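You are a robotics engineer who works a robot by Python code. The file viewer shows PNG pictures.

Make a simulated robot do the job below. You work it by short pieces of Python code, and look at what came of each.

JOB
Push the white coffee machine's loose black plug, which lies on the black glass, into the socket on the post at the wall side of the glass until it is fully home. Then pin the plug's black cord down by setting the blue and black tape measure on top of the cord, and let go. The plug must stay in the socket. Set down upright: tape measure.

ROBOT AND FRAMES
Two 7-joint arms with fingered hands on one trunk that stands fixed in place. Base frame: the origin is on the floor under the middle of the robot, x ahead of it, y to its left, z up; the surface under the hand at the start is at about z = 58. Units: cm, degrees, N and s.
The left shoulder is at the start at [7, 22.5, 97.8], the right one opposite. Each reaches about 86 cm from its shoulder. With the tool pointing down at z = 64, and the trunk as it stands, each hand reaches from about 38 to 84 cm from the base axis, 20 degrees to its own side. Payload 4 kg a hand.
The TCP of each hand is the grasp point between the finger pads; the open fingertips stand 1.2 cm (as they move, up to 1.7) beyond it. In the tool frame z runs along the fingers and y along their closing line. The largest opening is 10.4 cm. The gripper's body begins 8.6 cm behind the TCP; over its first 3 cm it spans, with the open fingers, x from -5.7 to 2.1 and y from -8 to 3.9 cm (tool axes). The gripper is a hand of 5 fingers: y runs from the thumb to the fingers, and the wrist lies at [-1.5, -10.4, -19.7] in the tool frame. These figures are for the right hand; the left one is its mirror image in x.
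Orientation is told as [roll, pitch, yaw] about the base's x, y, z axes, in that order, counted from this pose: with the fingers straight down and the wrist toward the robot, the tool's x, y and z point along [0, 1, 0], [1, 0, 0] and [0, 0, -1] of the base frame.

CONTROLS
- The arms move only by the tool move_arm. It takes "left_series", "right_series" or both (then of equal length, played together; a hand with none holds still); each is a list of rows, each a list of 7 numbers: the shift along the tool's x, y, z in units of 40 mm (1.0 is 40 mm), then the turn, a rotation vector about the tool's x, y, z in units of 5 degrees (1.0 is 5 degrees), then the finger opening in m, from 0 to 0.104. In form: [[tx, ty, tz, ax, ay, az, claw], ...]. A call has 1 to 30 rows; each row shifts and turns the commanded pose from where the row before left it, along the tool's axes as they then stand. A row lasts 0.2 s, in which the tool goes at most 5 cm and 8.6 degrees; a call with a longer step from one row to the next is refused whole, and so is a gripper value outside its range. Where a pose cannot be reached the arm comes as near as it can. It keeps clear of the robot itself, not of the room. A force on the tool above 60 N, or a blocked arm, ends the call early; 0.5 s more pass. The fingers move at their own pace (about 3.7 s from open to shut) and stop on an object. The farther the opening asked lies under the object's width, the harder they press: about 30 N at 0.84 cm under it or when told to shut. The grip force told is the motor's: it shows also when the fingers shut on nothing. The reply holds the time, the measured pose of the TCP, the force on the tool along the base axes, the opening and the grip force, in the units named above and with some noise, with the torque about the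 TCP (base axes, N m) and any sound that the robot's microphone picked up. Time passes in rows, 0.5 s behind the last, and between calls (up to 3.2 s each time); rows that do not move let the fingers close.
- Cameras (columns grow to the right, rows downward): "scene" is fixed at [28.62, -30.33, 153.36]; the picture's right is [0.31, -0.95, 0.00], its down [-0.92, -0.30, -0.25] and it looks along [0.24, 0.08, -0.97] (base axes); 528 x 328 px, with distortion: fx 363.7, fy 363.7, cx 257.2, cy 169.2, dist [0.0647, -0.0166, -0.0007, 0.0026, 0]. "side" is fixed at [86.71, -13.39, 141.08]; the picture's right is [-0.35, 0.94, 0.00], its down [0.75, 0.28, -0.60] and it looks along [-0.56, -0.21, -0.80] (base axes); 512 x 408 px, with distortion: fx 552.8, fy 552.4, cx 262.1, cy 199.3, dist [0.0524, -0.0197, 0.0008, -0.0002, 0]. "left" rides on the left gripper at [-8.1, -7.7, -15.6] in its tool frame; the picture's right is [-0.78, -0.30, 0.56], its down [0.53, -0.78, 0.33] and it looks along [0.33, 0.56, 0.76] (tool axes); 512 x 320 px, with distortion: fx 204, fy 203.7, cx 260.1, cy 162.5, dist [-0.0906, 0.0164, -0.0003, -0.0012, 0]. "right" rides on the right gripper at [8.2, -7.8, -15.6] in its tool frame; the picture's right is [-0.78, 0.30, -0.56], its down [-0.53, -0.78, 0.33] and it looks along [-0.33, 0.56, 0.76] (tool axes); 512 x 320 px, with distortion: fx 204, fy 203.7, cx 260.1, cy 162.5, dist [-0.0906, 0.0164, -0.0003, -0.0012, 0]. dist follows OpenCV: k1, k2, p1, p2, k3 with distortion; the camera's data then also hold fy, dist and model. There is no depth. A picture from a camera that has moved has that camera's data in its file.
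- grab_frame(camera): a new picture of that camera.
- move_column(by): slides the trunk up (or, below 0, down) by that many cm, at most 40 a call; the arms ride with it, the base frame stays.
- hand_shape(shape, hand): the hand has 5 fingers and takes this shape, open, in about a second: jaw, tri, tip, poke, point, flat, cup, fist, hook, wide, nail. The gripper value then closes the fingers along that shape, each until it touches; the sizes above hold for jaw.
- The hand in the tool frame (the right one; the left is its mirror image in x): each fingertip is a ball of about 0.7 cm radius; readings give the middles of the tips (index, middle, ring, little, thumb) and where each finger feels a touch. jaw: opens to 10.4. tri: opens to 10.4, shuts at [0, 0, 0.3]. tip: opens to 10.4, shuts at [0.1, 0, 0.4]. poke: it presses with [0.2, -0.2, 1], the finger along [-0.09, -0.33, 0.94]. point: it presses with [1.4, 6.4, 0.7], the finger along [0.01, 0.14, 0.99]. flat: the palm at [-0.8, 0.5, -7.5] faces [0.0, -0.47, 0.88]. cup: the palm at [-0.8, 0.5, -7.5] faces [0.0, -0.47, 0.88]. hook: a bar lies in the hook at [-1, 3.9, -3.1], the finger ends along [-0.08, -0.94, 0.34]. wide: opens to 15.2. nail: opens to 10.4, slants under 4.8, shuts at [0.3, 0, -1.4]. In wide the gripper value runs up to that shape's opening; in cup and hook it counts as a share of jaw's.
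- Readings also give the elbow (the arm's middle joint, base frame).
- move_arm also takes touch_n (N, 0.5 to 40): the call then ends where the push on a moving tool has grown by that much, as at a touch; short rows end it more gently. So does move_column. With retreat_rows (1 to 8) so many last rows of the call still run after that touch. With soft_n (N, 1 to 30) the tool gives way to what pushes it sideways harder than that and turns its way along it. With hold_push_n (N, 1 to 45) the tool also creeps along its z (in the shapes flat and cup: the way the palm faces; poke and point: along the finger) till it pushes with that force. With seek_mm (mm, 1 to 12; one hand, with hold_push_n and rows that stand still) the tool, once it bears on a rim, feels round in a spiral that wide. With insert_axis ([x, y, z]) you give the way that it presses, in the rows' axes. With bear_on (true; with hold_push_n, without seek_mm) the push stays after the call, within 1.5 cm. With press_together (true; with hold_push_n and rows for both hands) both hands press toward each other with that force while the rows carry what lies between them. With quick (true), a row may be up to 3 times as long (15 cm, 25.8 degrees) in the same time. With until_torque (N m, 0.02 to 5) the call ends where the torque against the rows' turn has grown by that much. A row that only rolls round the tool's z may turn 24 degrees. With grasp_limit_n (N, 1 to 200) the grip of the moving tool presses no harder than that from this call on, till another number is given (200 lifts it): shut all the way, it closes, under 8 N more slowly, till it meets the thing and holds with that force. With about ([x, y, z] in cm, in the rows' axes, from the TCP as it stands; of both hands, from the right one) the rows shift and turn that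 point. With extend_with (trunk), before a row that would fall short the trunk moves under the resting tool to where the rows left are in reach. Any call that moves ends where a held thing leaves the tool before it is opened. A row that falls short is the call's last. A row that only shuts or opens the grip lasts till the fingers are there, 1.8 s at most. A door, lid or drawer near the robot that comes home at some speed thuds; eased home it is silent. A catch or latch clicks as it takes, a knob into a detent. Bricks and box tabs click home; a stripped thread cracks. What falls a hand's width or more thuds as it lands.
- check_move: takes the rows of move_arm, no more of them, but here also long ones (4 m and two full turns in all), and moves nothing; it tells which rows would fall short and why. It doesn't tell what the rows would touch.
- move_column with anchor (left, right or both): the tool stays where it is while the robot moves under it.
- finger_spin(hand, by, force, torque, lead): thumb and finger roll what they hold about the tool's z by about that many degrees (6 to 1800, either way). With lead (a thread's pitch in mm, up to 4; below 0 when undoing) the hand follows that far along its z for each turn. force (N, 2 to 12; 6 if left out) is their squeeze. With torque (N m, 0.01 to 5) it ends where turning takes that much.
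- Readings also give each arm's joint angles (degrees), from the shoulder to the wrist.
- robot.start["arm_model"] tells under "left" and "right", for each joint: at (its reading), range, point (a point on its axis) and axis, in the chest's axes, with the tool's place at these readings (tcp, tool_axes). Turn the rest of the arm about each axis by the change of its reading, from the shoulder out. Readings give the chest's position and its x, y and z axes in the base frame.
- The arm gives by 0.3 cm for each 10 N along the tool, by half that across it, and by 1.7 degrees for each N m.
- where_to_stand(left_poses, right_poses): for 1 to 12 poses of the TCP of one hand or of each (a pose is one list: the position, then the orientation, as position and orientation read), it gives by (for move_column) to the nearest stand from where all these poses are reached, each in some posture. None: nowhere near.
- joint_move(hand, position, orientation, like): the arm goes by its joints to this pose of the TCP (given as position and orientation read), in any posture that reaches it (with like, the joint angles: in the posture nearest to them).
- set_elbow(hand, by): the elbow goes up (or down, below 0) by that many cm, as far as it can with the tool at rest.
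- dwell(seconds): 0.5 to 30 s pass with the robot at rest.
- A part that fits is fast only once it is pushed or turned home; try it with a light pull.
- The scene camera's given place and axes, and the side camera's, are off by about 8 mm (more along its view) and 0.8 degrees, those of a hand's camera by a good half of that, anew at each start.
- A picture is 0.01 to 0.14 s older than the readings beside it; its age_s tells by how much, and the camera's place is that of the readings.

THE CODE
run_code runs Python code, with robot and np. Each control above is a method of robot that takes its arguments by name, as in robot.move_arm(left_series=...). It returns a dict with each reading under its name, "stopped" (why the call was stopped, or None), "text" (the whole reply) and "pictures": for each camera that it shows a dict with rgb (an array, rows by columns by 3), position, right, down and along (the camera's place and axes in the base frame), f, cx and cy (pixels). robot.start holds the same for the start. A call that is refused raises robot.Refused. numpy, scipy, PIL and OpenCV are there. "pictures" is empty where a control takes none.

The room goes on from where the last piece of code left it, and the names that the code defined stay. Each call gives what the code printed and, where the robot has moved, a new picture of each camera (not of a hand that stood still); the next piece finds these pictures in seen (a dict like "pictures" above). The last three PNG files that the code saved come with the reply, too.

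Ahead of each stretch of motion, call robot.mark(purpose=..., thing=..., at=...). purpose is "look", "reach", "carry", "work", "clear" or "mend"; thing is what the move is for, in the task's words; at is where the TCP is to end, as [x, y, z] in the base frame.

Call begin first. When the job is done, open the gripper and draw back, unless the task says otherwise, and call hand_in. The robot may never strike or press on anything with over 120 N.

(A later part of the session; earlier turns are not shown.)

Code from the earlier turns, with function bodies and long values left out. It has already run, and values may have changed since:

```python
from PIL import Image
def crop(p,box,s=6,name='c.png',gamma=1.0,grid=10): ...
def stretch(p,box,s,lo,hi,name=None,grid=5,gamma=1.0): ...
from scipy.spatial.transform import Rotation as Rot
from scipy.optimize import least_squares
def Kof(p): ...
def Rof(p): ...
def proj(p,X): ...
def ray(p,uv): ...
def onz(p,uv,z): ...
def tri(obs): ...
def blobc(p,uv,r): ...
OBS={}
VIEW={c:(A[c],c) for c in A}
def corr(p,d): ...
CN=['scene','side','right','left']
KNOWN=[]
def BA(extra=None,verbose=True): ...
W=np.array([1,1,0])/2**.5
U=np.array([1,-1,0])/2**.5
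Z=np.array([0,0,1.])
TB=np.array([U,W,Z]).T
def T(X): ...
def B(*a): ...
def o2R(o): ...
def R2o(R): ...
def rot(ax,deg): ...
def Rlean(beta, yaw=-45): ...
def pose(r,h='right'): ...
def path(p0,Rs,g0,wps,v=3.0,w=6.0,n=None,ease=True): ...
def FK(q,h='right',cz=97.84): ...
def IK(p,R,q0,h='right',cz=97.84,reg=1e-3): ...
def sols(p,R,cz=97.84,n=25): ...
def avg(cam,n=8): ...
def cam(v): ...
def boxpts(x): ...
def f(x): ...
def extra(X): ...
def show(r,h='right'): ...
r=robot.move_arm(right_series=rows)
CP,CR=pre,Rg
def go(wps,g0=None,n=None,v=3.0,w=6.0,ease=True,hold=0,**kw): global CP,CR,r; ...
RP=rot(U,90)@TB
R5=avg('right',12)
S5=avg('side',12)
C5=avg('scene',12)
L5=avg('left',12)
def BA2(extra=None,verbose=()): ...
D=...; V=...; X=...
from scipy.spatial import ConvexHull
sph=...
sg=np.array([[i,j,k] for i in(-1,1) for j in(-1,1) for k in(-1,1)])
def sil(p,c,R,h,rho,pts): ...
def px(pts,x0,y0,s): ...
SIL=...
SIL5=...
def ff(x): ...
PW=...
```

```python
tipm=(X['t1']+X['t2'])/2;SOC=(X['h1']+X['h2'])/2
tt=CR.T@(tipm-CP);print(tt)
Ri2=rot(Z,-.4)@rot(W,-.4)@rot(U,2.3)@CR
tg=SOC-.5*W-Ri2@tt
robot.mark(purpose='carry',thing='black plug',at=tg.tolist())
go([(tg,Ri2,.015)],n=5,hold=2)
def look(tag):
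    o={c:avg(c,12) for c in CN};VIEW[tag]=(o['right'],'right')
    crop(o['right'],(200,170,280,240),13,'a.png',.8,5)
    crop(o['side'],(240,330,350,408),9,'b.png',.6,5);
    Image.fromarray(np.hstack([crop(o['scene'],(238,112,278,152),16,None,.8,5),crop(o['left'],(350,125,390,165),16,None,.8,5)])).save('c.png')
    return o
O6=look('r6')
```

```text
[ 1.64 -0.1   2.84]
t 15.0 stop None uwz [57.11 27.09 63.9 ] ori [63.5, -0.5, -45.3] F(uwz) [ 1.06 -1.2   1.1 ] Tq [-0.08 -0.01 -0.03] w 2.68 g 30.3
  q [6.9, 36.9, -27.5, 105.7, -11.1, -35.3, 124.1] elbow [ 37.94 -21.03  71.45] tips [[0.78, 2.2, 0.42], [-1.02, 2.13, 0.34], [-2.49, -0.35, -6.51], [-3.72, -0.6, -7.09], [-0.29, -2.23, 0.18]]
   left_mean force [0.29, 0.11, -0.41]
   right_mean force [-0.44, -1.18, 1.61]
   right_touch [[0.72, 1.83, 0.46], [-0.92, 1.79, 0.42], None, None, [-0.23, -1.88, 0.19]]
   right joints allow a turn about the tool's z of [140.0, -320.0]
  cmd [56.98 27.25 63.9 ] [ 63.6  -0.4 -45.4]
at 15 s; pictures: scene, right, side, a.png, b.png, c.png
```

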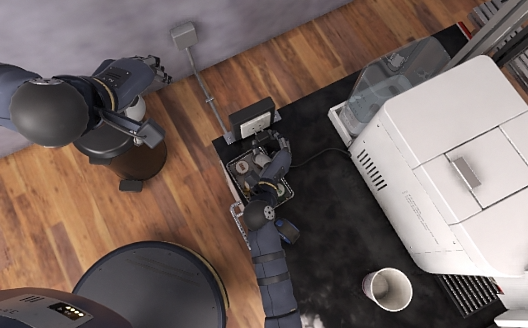

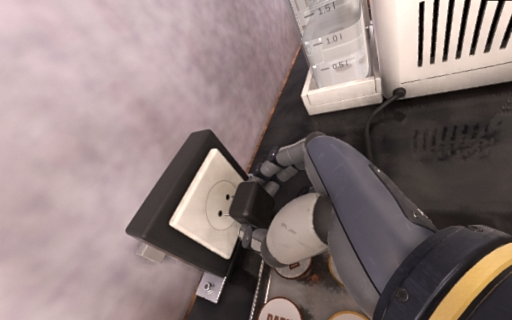

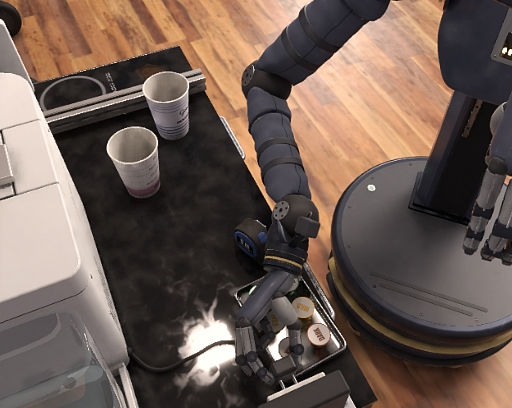

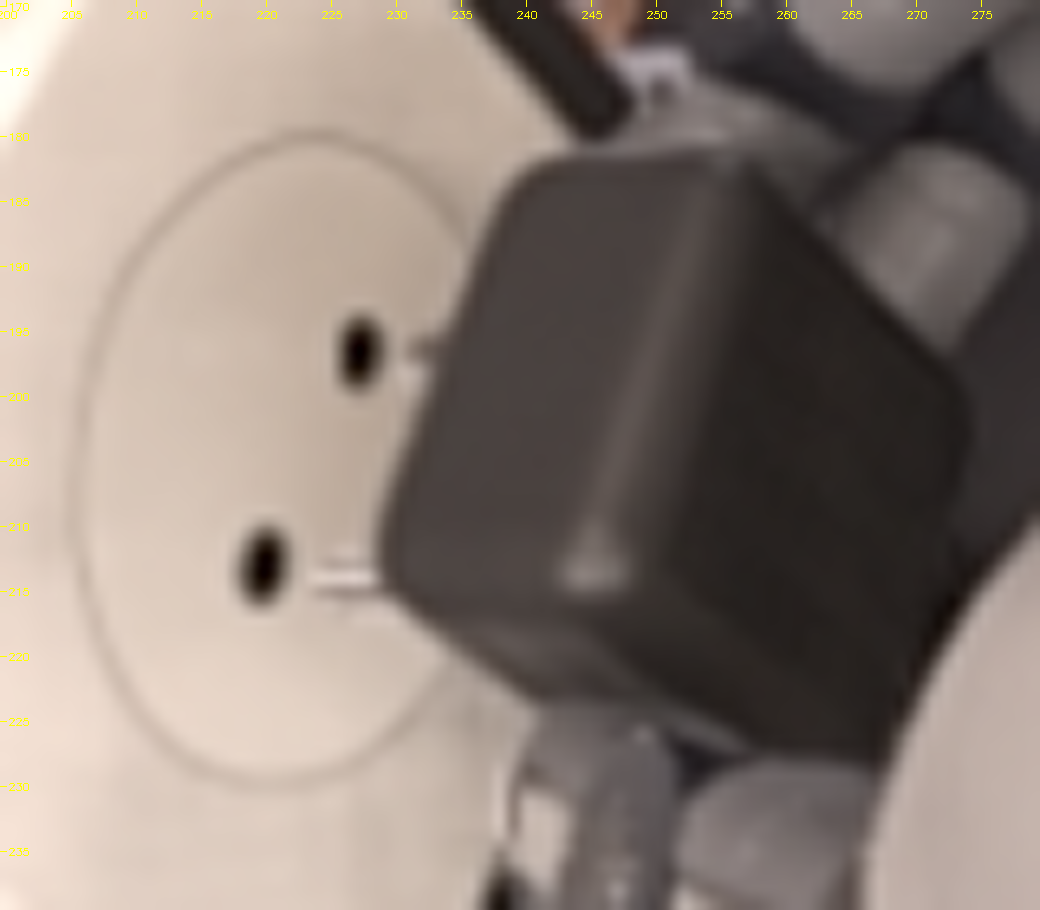

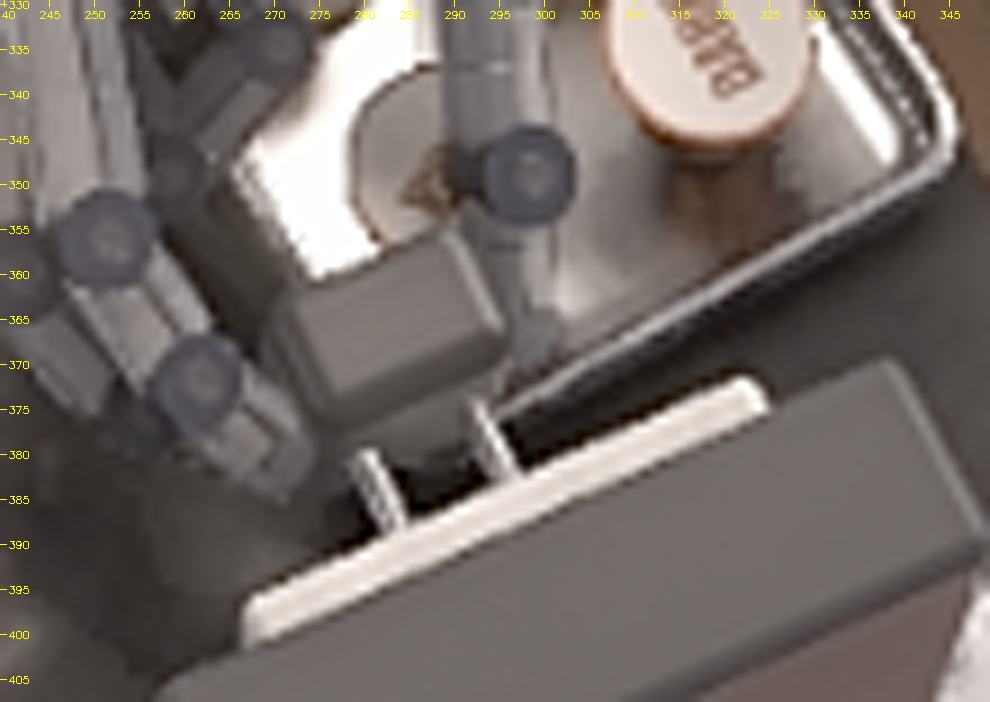

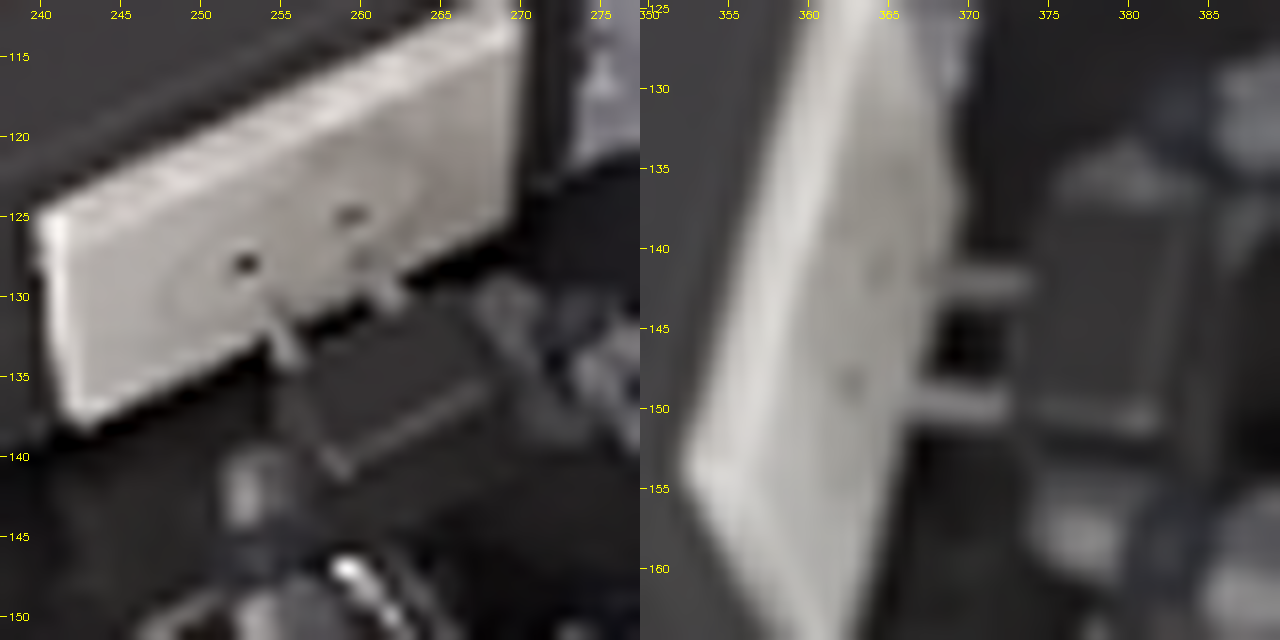

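```python
v6=corr(O6['right'],D['right'])
off=np.mean(np.array([(219.7,213),(227.1,196.6)])-proj(v6,[X['h1'],X['h2']]),0);print(off)
ob={'h1':[(V['side'],(294.3,378.3)),(V['scene'],(255.4,133)),(V['left'],(369.5,149.8)),(v6,np.array((226,214))-off)],
    'h2':[(V['side'],(281.9,383.8)),(V['scene'],(261.7,129.8)),(V['left'],(371,142.2)),(v6,np.array((232,197.1))-off)]}
for h in ob:
    def g(x):
        o=[]
        for p_,uv in ob[h]:
            a,b=proj(p_,[X[h]+B(x[0],0,x[1]),X[h]+B(x[0],-3,x[1])]);d=(b-a)/np.linalg.norm(b-a);e=np.array(uv)-a;o.append(d[0]*e[1]-d[1]*e[0])
        return o
    s=least_squares(g,[0,0]);print(h,s.x,s.fun,np.sqrt(np.diag(np.linalg.inv(s.jac.T@s.jac)))*.25)
```

```text
[-0.9   1.54]
h1 [-0.1   0.12] [ 0.04 -0.18  0.03  0.03] [0.02 0.07]
h2 [-0.1   0.12] [ 0.03 -0.06 -0.13  0.06] [0.03 0.06]
at 15 s; pictures: none, as the robot has not moved
```

```python
a=CP+B(.09,.3,-.1)
robot.mark(purpose='work',thing='black plug into the socket',at=(a+2.2*W).tolist())
go([(a,CR,.0),(a+1.1*W,CR,.0)],n=8,ease=False,touch_n=8)
O7=look('r7')
```

```text
t 17.5 stop stopped in row 8 (right hand): the force on the tool changed by as much as was asked; the commanded pose now lies on the row's line, as far along as the tool got uwz [57.01 28.37 63.96] ori [63.6, -0.4, -45.2] F(uwz) [-0.57 -3.82  3.1 ] Tq [-0.04  0.08  0.04] w 2.66 g 30.1
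  q [8.6, 35.5, -28.3, 104.3, -10.8, -35.5, 123.2] elbow [ 37.9  -19.64  70.92] tips [[0.78, 2.2, 0.42], [-1.04, 2.21, 0.32], [-2.49, -0.35, -6.51], [-3.72, -0.6, -7.09], [-0.11, -2.23, 0.27]]
   right_touch [[0.82, 1.74, 0.37], [-0.95, 1.78, 0.3], None, None, [-0.11, -1.84, 0.29]]
   right joints allow a turn about the tool's z of [150.0, -320.0]
   stopped in row 8 (right hand) the force on the tool changed by as much as was asked; the commanded pose now lies on the row's line, as far along as the tool got
  cmd [57.01 28.37 63.96] [ 63.6  -0.4 -45.2]
at 18 s; pictures: scene, right, side, a.png, b.png, c.png
```

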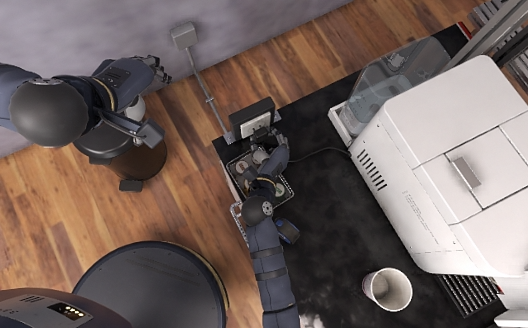

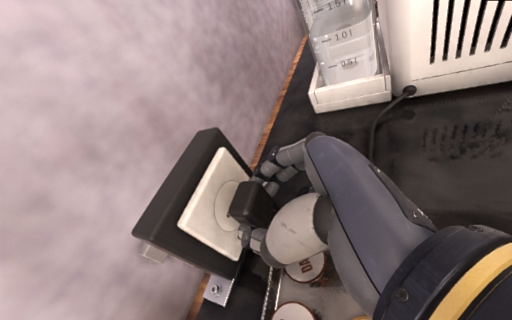

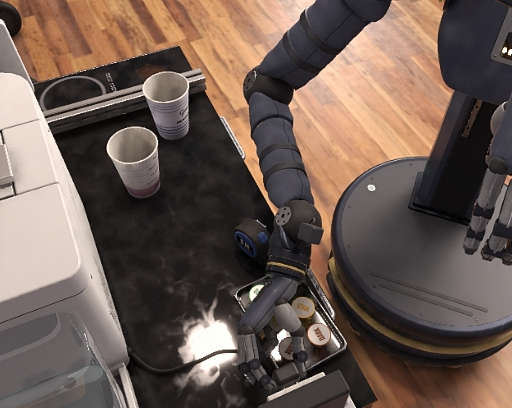

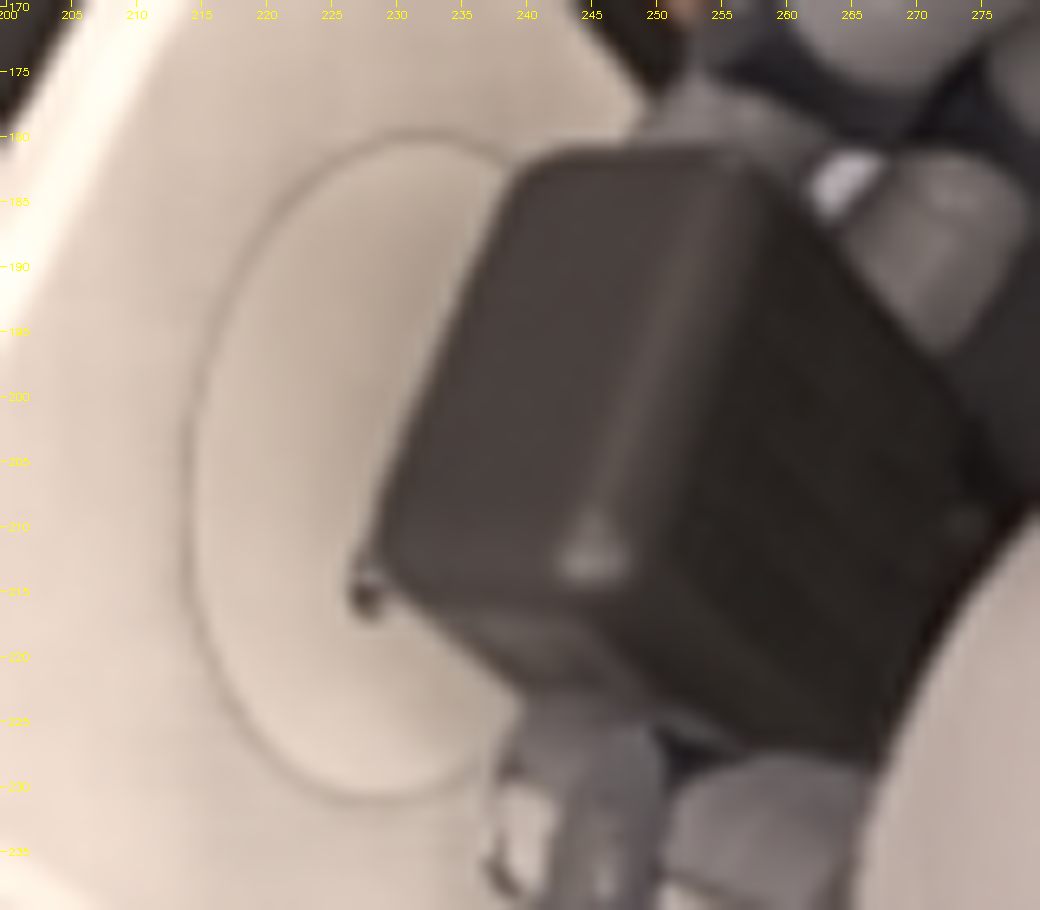

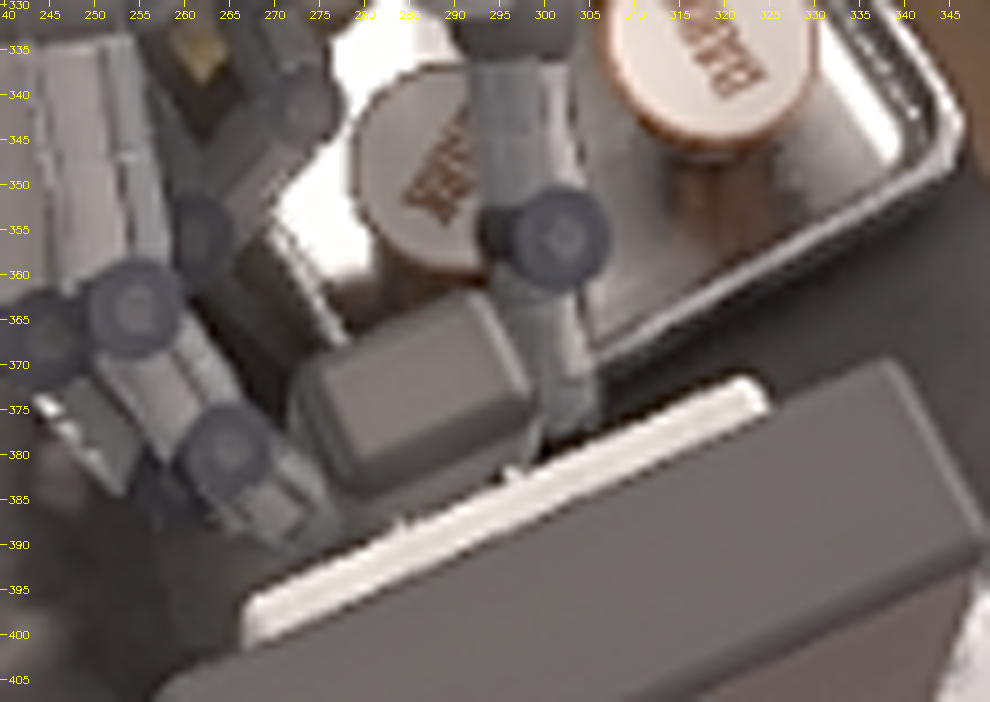

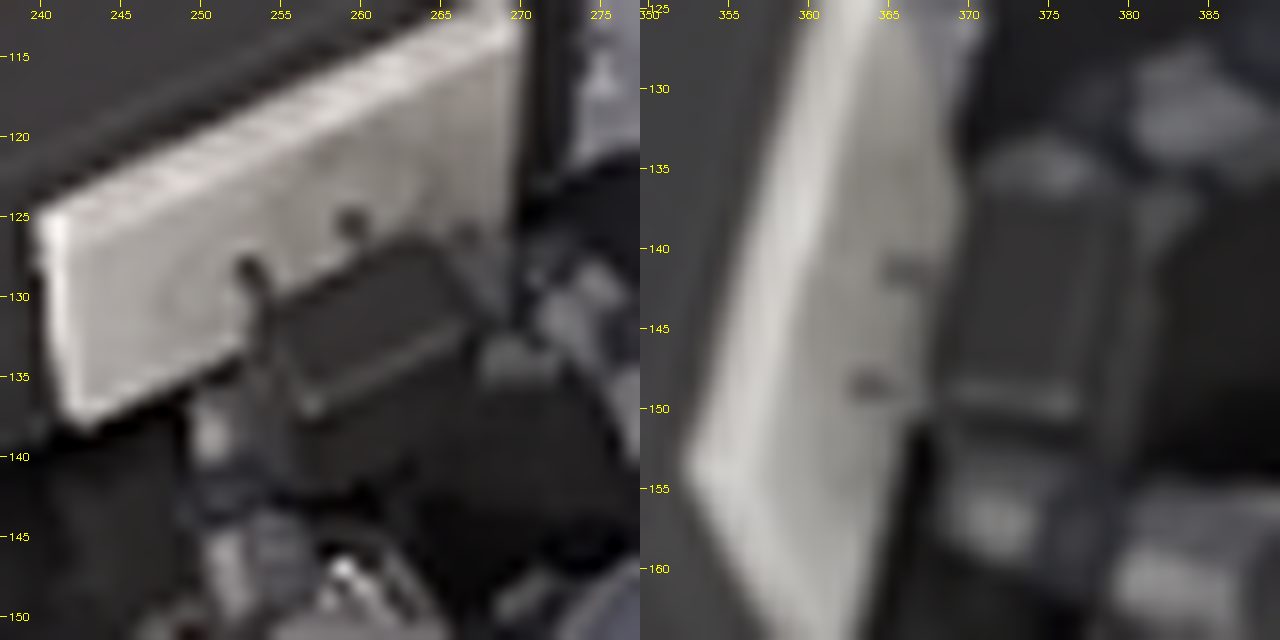

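```python
go([(CP+2.0*W,CR,.0)],n=10,ease=False,touch_n=28)
print(r['text'][-400:])
O8=look('r8')
```

```text
t 19.9 stop None uwz [57.1  29.32 63.83] ori [63.3, -0.1, -45.4] F(uwz) [ -4.88 -24.4    4.8 ] Tq [-0.12  0.22  0.12] w 2.87 g 29.8
  q [10.6, 33.7, -29.2, 102.6, -10.3, -36.5, 121.9] elbow [ 38.26 -18.79  70.73] tips [[0.72, 2.18, 0.3], [-0.98, 2.03, 0.25], [-2.49, -0.35, -6.51], [-3.72, -0.6, -7.09], [-0.19, -2.35, 0.19]]
   right_touch [[0.73, 1.74, 0.28], [-0.98, 1.74, 0.29], None, None, [-0.19, -1.87, 0.2]]
   right joints allow a turn about the tool's z of [150.0, -320.0]
  cmd [57.01 30.37 63.96] [ 63.6  -0.4 -45.2]
73, 1.74, 0.28], [-0.98, 1.74, 0.29], -, -, [-0.19, -1.87, 0.2]]
right_joint angles: [10.6, 33.7, -29.2, 102.6, -10.3, -36.5, 121.9]
right_elbow: [13.77, -40.34, 70.73]
right joints allow a turn about the tool's z of: [150.0, -320.0]
trunk travel left (down, up): [-47.3, 46.7]
chest position: [-0.21, -0.13, 97.92]
chest axes: [[1.0, -0.0011, 0.0027], [0.0011, 1.0, 0.0015], [-0.0027, -0.0015, 1.0]]
at 20 s; pictures: scene, right, side, a.png, b.png, c.png
```

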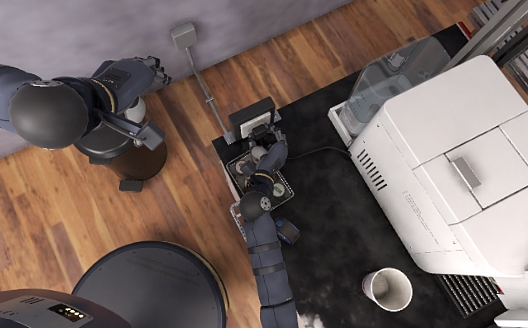

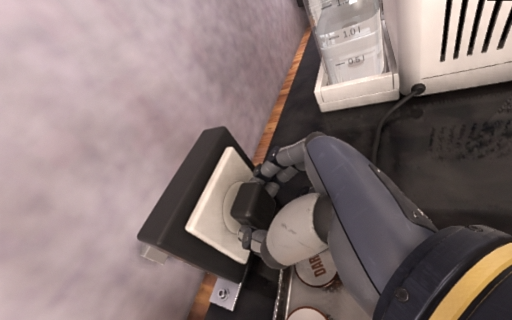

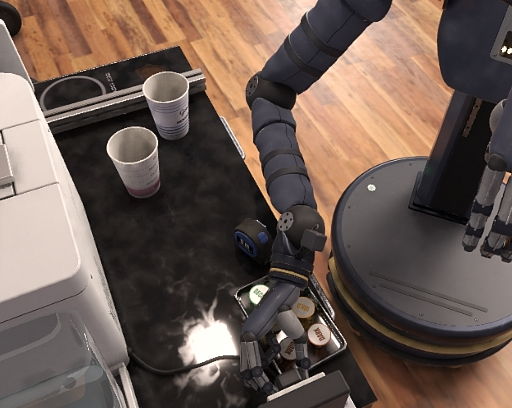

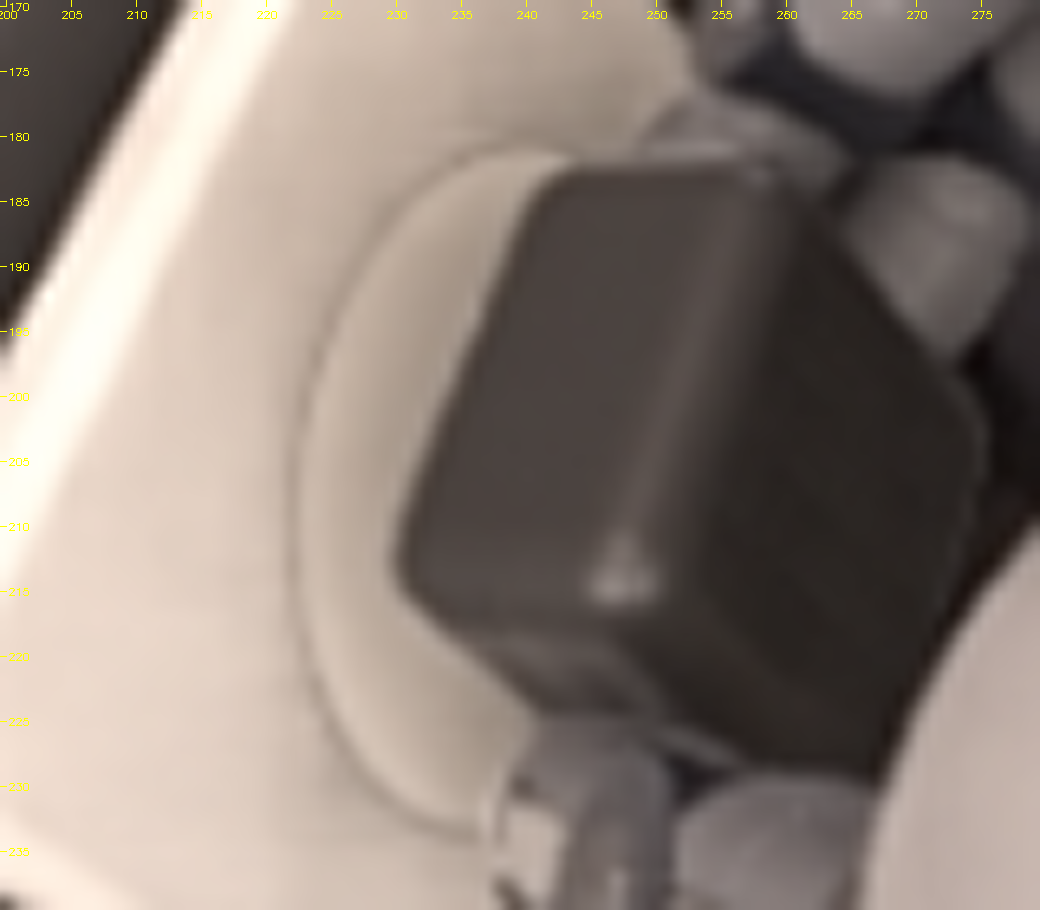

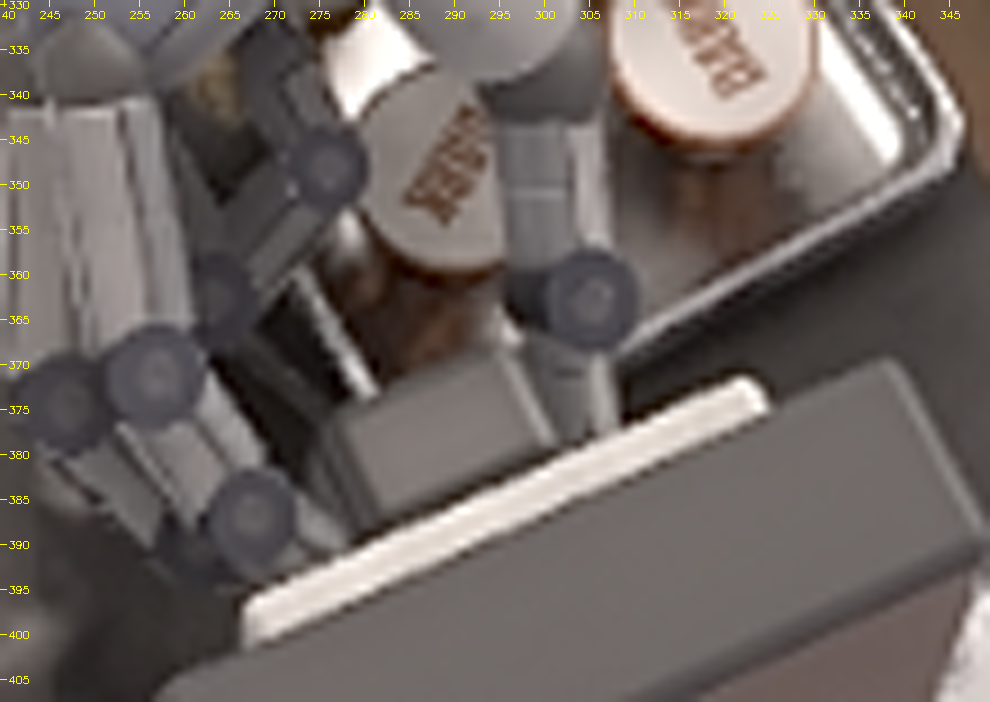

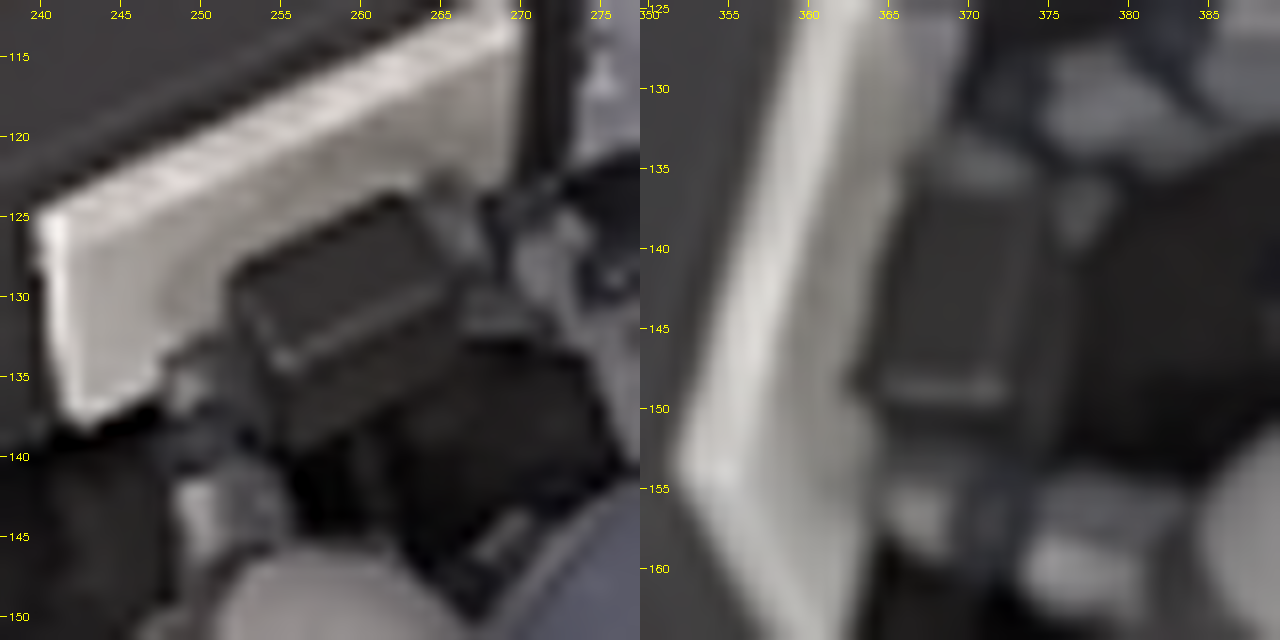

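```python
def onu(p,uv,u):
    d=ray(p,uv);return T(p['position']+d*(u-p['position']@U)/(d@U))
for uv in [(258.8,140.5),(256.8,137),(255.3,134.2)]: print(T(onz(V['scene'],uv,65.8)))
print(T(onz(V['scene'],(265.8,143.7),67.53)))
go([(CP+B(-.05,.9,.03),CR,.0)],n=5,ease=False,hold=2,touch_n=20)
O9=look('r9')
```

```text
[55.49 26.65 65.8 ]
[55.46 27.73 65.8 ]
[55.47 28.58 65.8 ]
[56.38 24.55 67.53]
t 21.4 stop None uwz [57.31 29.52 64.03] ori [63.2, 0.0, -46.2] F(uwz) [ -7.28 -41.93   3.2 ] Tq [ 0.01  0.25 -0.16] w 2.98 g 30.0
  q [11.1, 32.9, -29.1, 102.2, -10.4, -37.6, 121.5] elbow [ 37.87 -18.14  70.53] tips [[0.6, 1.86, 0.27], [-1.01, 1.94, 0.17], [-2.49, -0.35, -6.51], [-3.72, -0.6, -7.09], [-0.21, -2.51, 0.16]]
   left_mean force [-0.1, 0.14, 0.22]
   right_mean force [-34.67, -24.52, 3.56]
   right_touch [[0.87, 1.79, 0.76], [-1.12, 1.56, 0.2], None, None, [-0.27, -2.07, 0.21]]
   right joints allow a turn about the tool's z of [150.0, -320.0]
  cmd [56.96 31.27 63.99] [ 63.6  -0.4 -45.2]
at 21 s; pictures: scene, side, a.png, b.png, c.png
```

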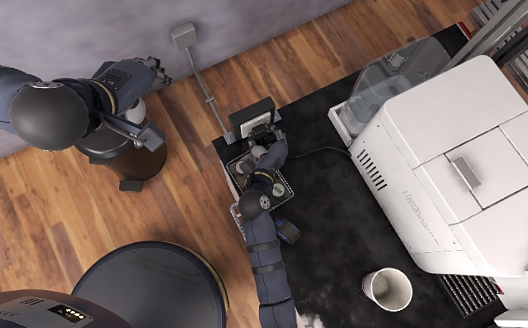

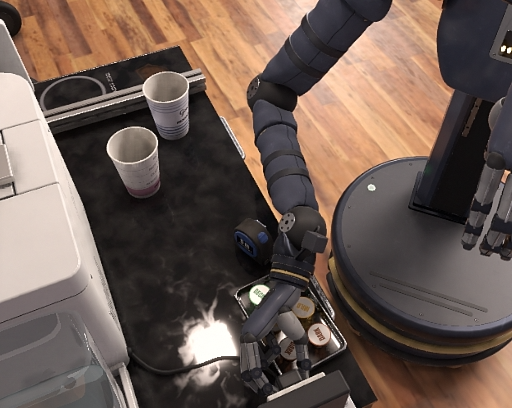

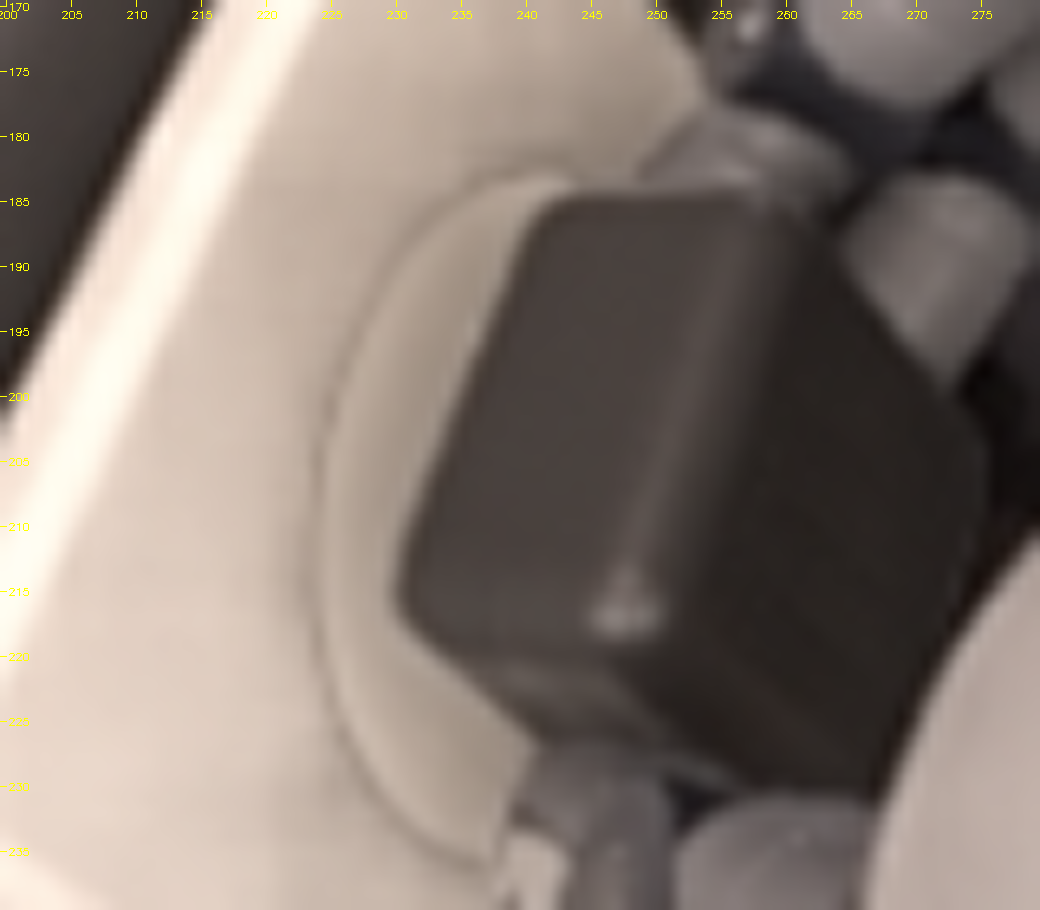

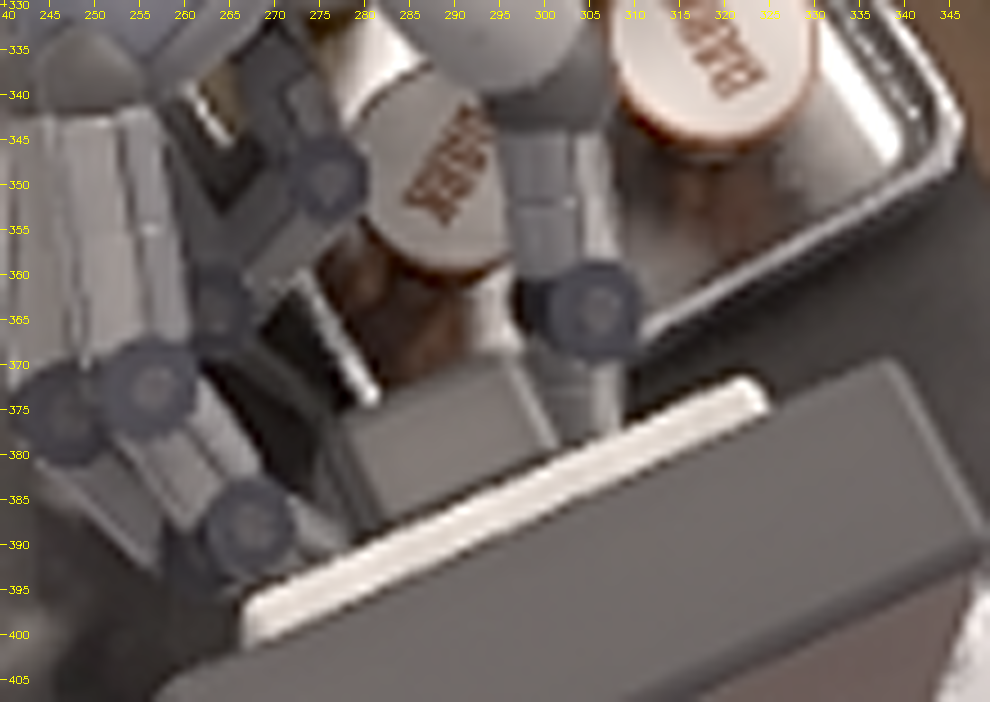

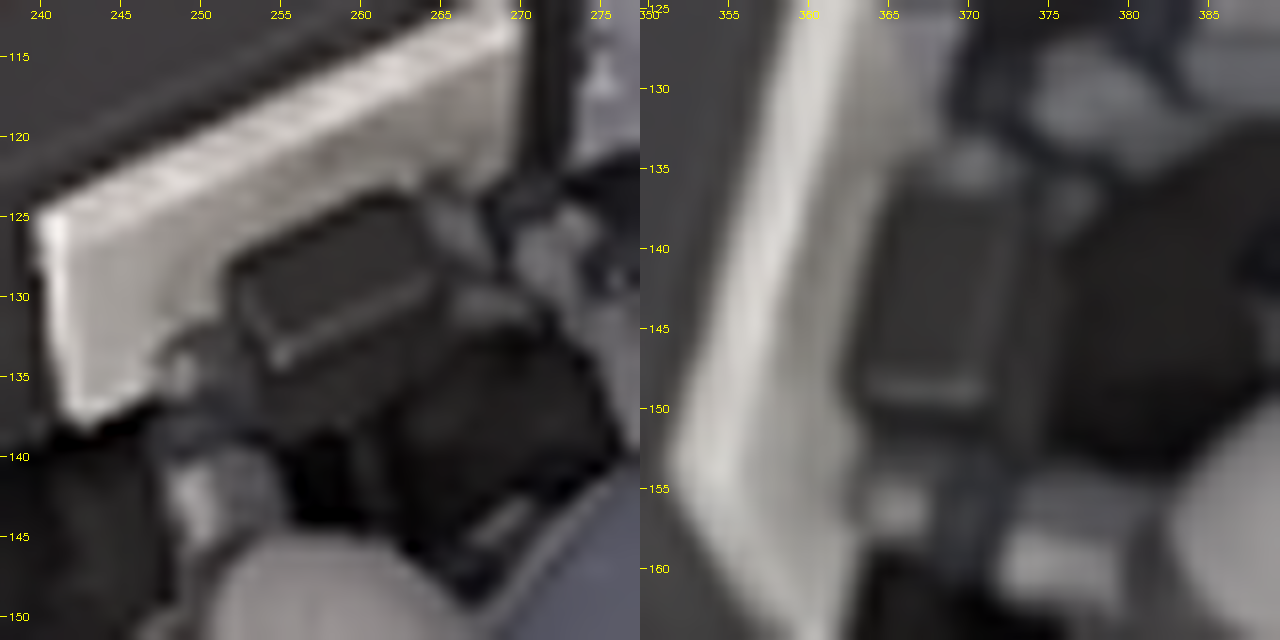

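```python
robot.mark(purpose='work',thing='press the black plug fully home',at=B(56.65,27.3,63.85).tolist())
a=B(57.0,29.4,63.95);b=B(56.8,26.4,63.9);c=B(56.65,26.4,63.85)
rows=path(CP,CR,0,[(a,CR,0.0)],n=3)+path(a,CR,.046,[(a,CR,.046)],n=1)+path(a,CR,.046,[(b,CR,.046)],n=4)+path(b,CR,0,[(c,CR,0)],n=2)+[[0,0,0,0,0,0,0]]*6
r=robot.move_arm(right_series=rows);show(r);CP=c
O10=look('r10')
```

```text
t 27.5 stop None uwz [56.81 26.47 63.74] ori [63.7, -0.4, -45.3] F(uwz) [ 0.28  0.14 -0.7 ] Tq [-0.01  0.03 -0.03] w 0.01 g 3.0
  q [5.2, 37.0, -26.4, 106.4, -11.5, -34.6, 124.0] elbow [ 37.34 -21.38  71.27] tips [[0.97, 0.2, 0.41], [-0.98, 0.17, 0.29], [-2.59, -0.58, -6.16], [-3.61, -0.72, -6.72], [-0.04, -0.59, 0.19]]
   left_mean force [-0.22, -0.26, 0.24]
   right_mean force [0.04, 0.01, 0.1]
   right joints allow a turn about the tool's z of [140.0, -320.0]
at 27 s; pictures: scene, right, left, side, a.png, b.png, c.png
```

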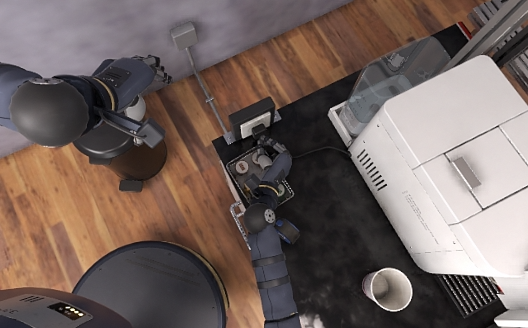

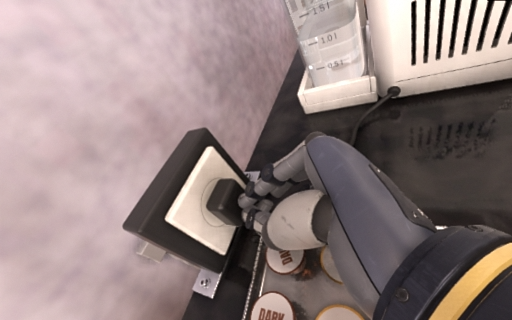

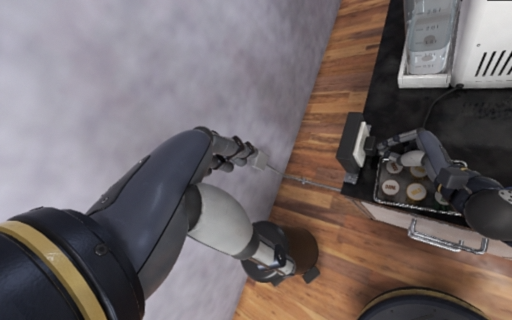

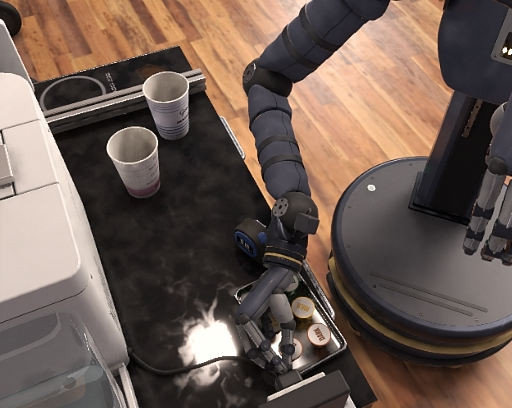

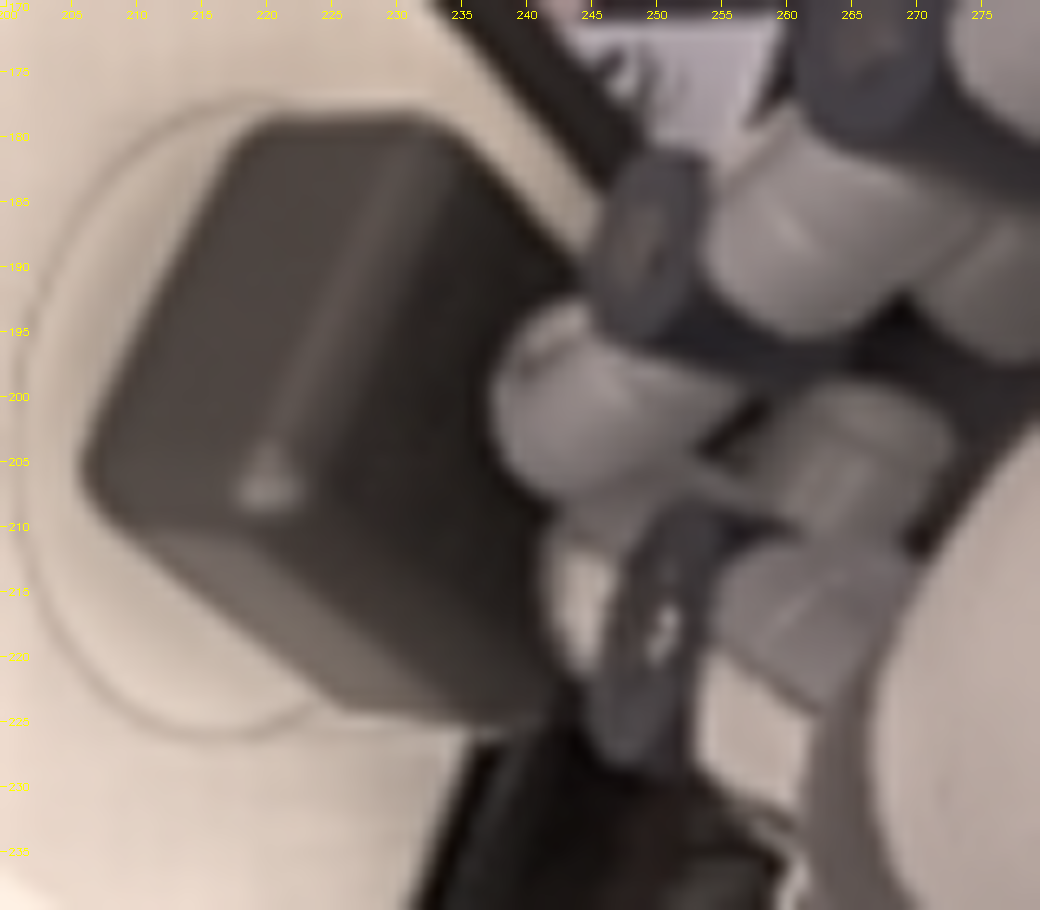

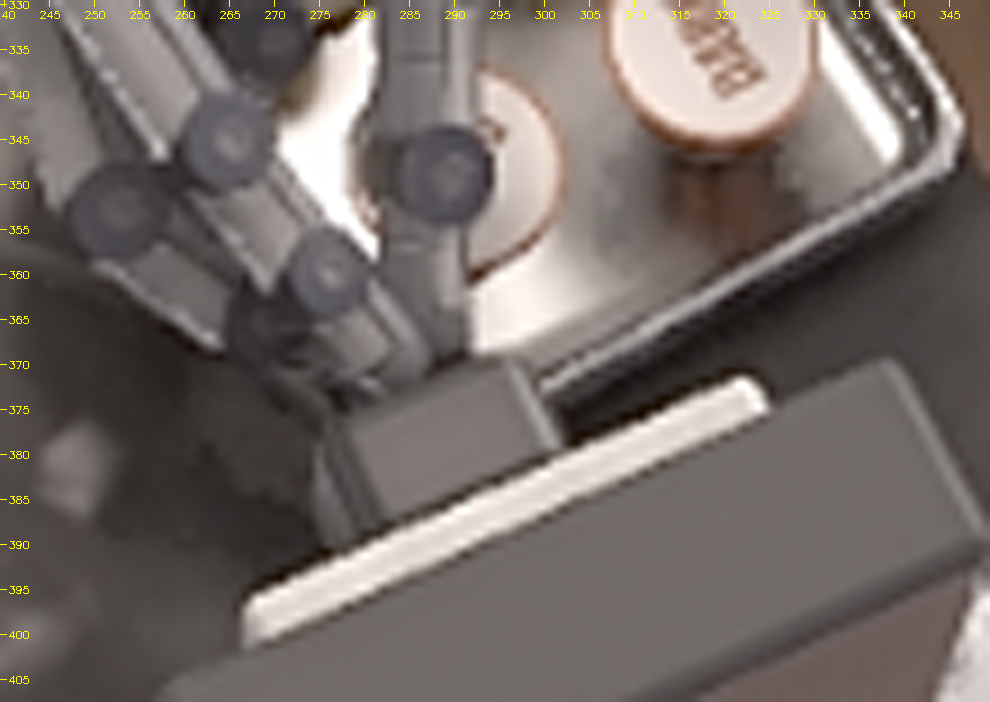

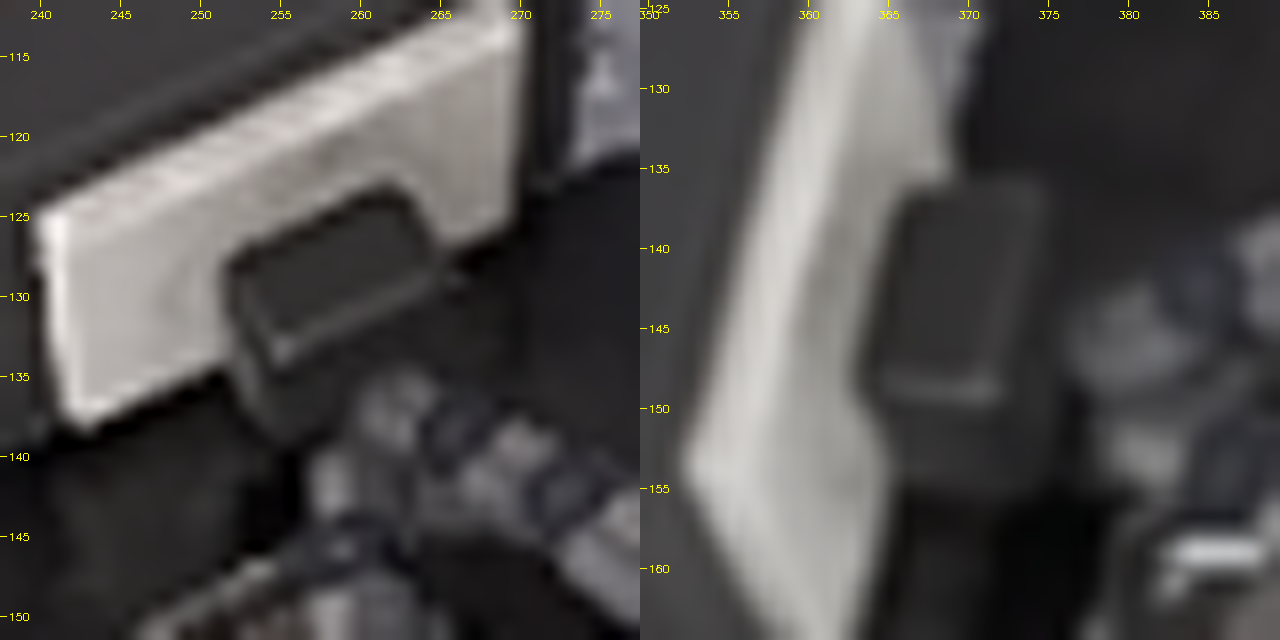

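```python
a=CP+B(.1,.3,-.1)
go([(a,CR,0),(a+2.3*W,CR,0)],n=12,ease=False,hold=2,touch_n=38)
O11=look('r11')
```

```text
t 30.4 stop None uwz [57.69 27.4  63.7 ] ori [63.5, -0.6, -46.1] F(uwz) [  8.2  -35.21   1.9 ] Tq [0.27 0.06 0.06] w 0.01 g 3.2
  q [7.4, 35.4, -26.9, 104.1, -11.2, -35.2, 122.8] elbow [ 37.59 -20.12  71.  ] tips [[0.63, -0.42, 0.0], [-0.93, 0.16, 0.32], [-2.59, -0.58, -6.16], [-3.61, -0.72, -6.72], [-0.22, -0.96, 0.21]]
   left_mean force [-0.04, 0.06, -0.14]
   right_mean force [-19.07, -30.45, 0.64]
   right_touch [[1.09, -0.52, 0.69], None, None, None, None]
   right joints allow a turn about the tool's z of [150.0, -320.0]
   heard snap
  cmd [56.75 29.   63.75] [ 63.6  -0.4 -45.2]
at 30 s; pictures: scene, right, left, side, a.png, b.png, c.png
```

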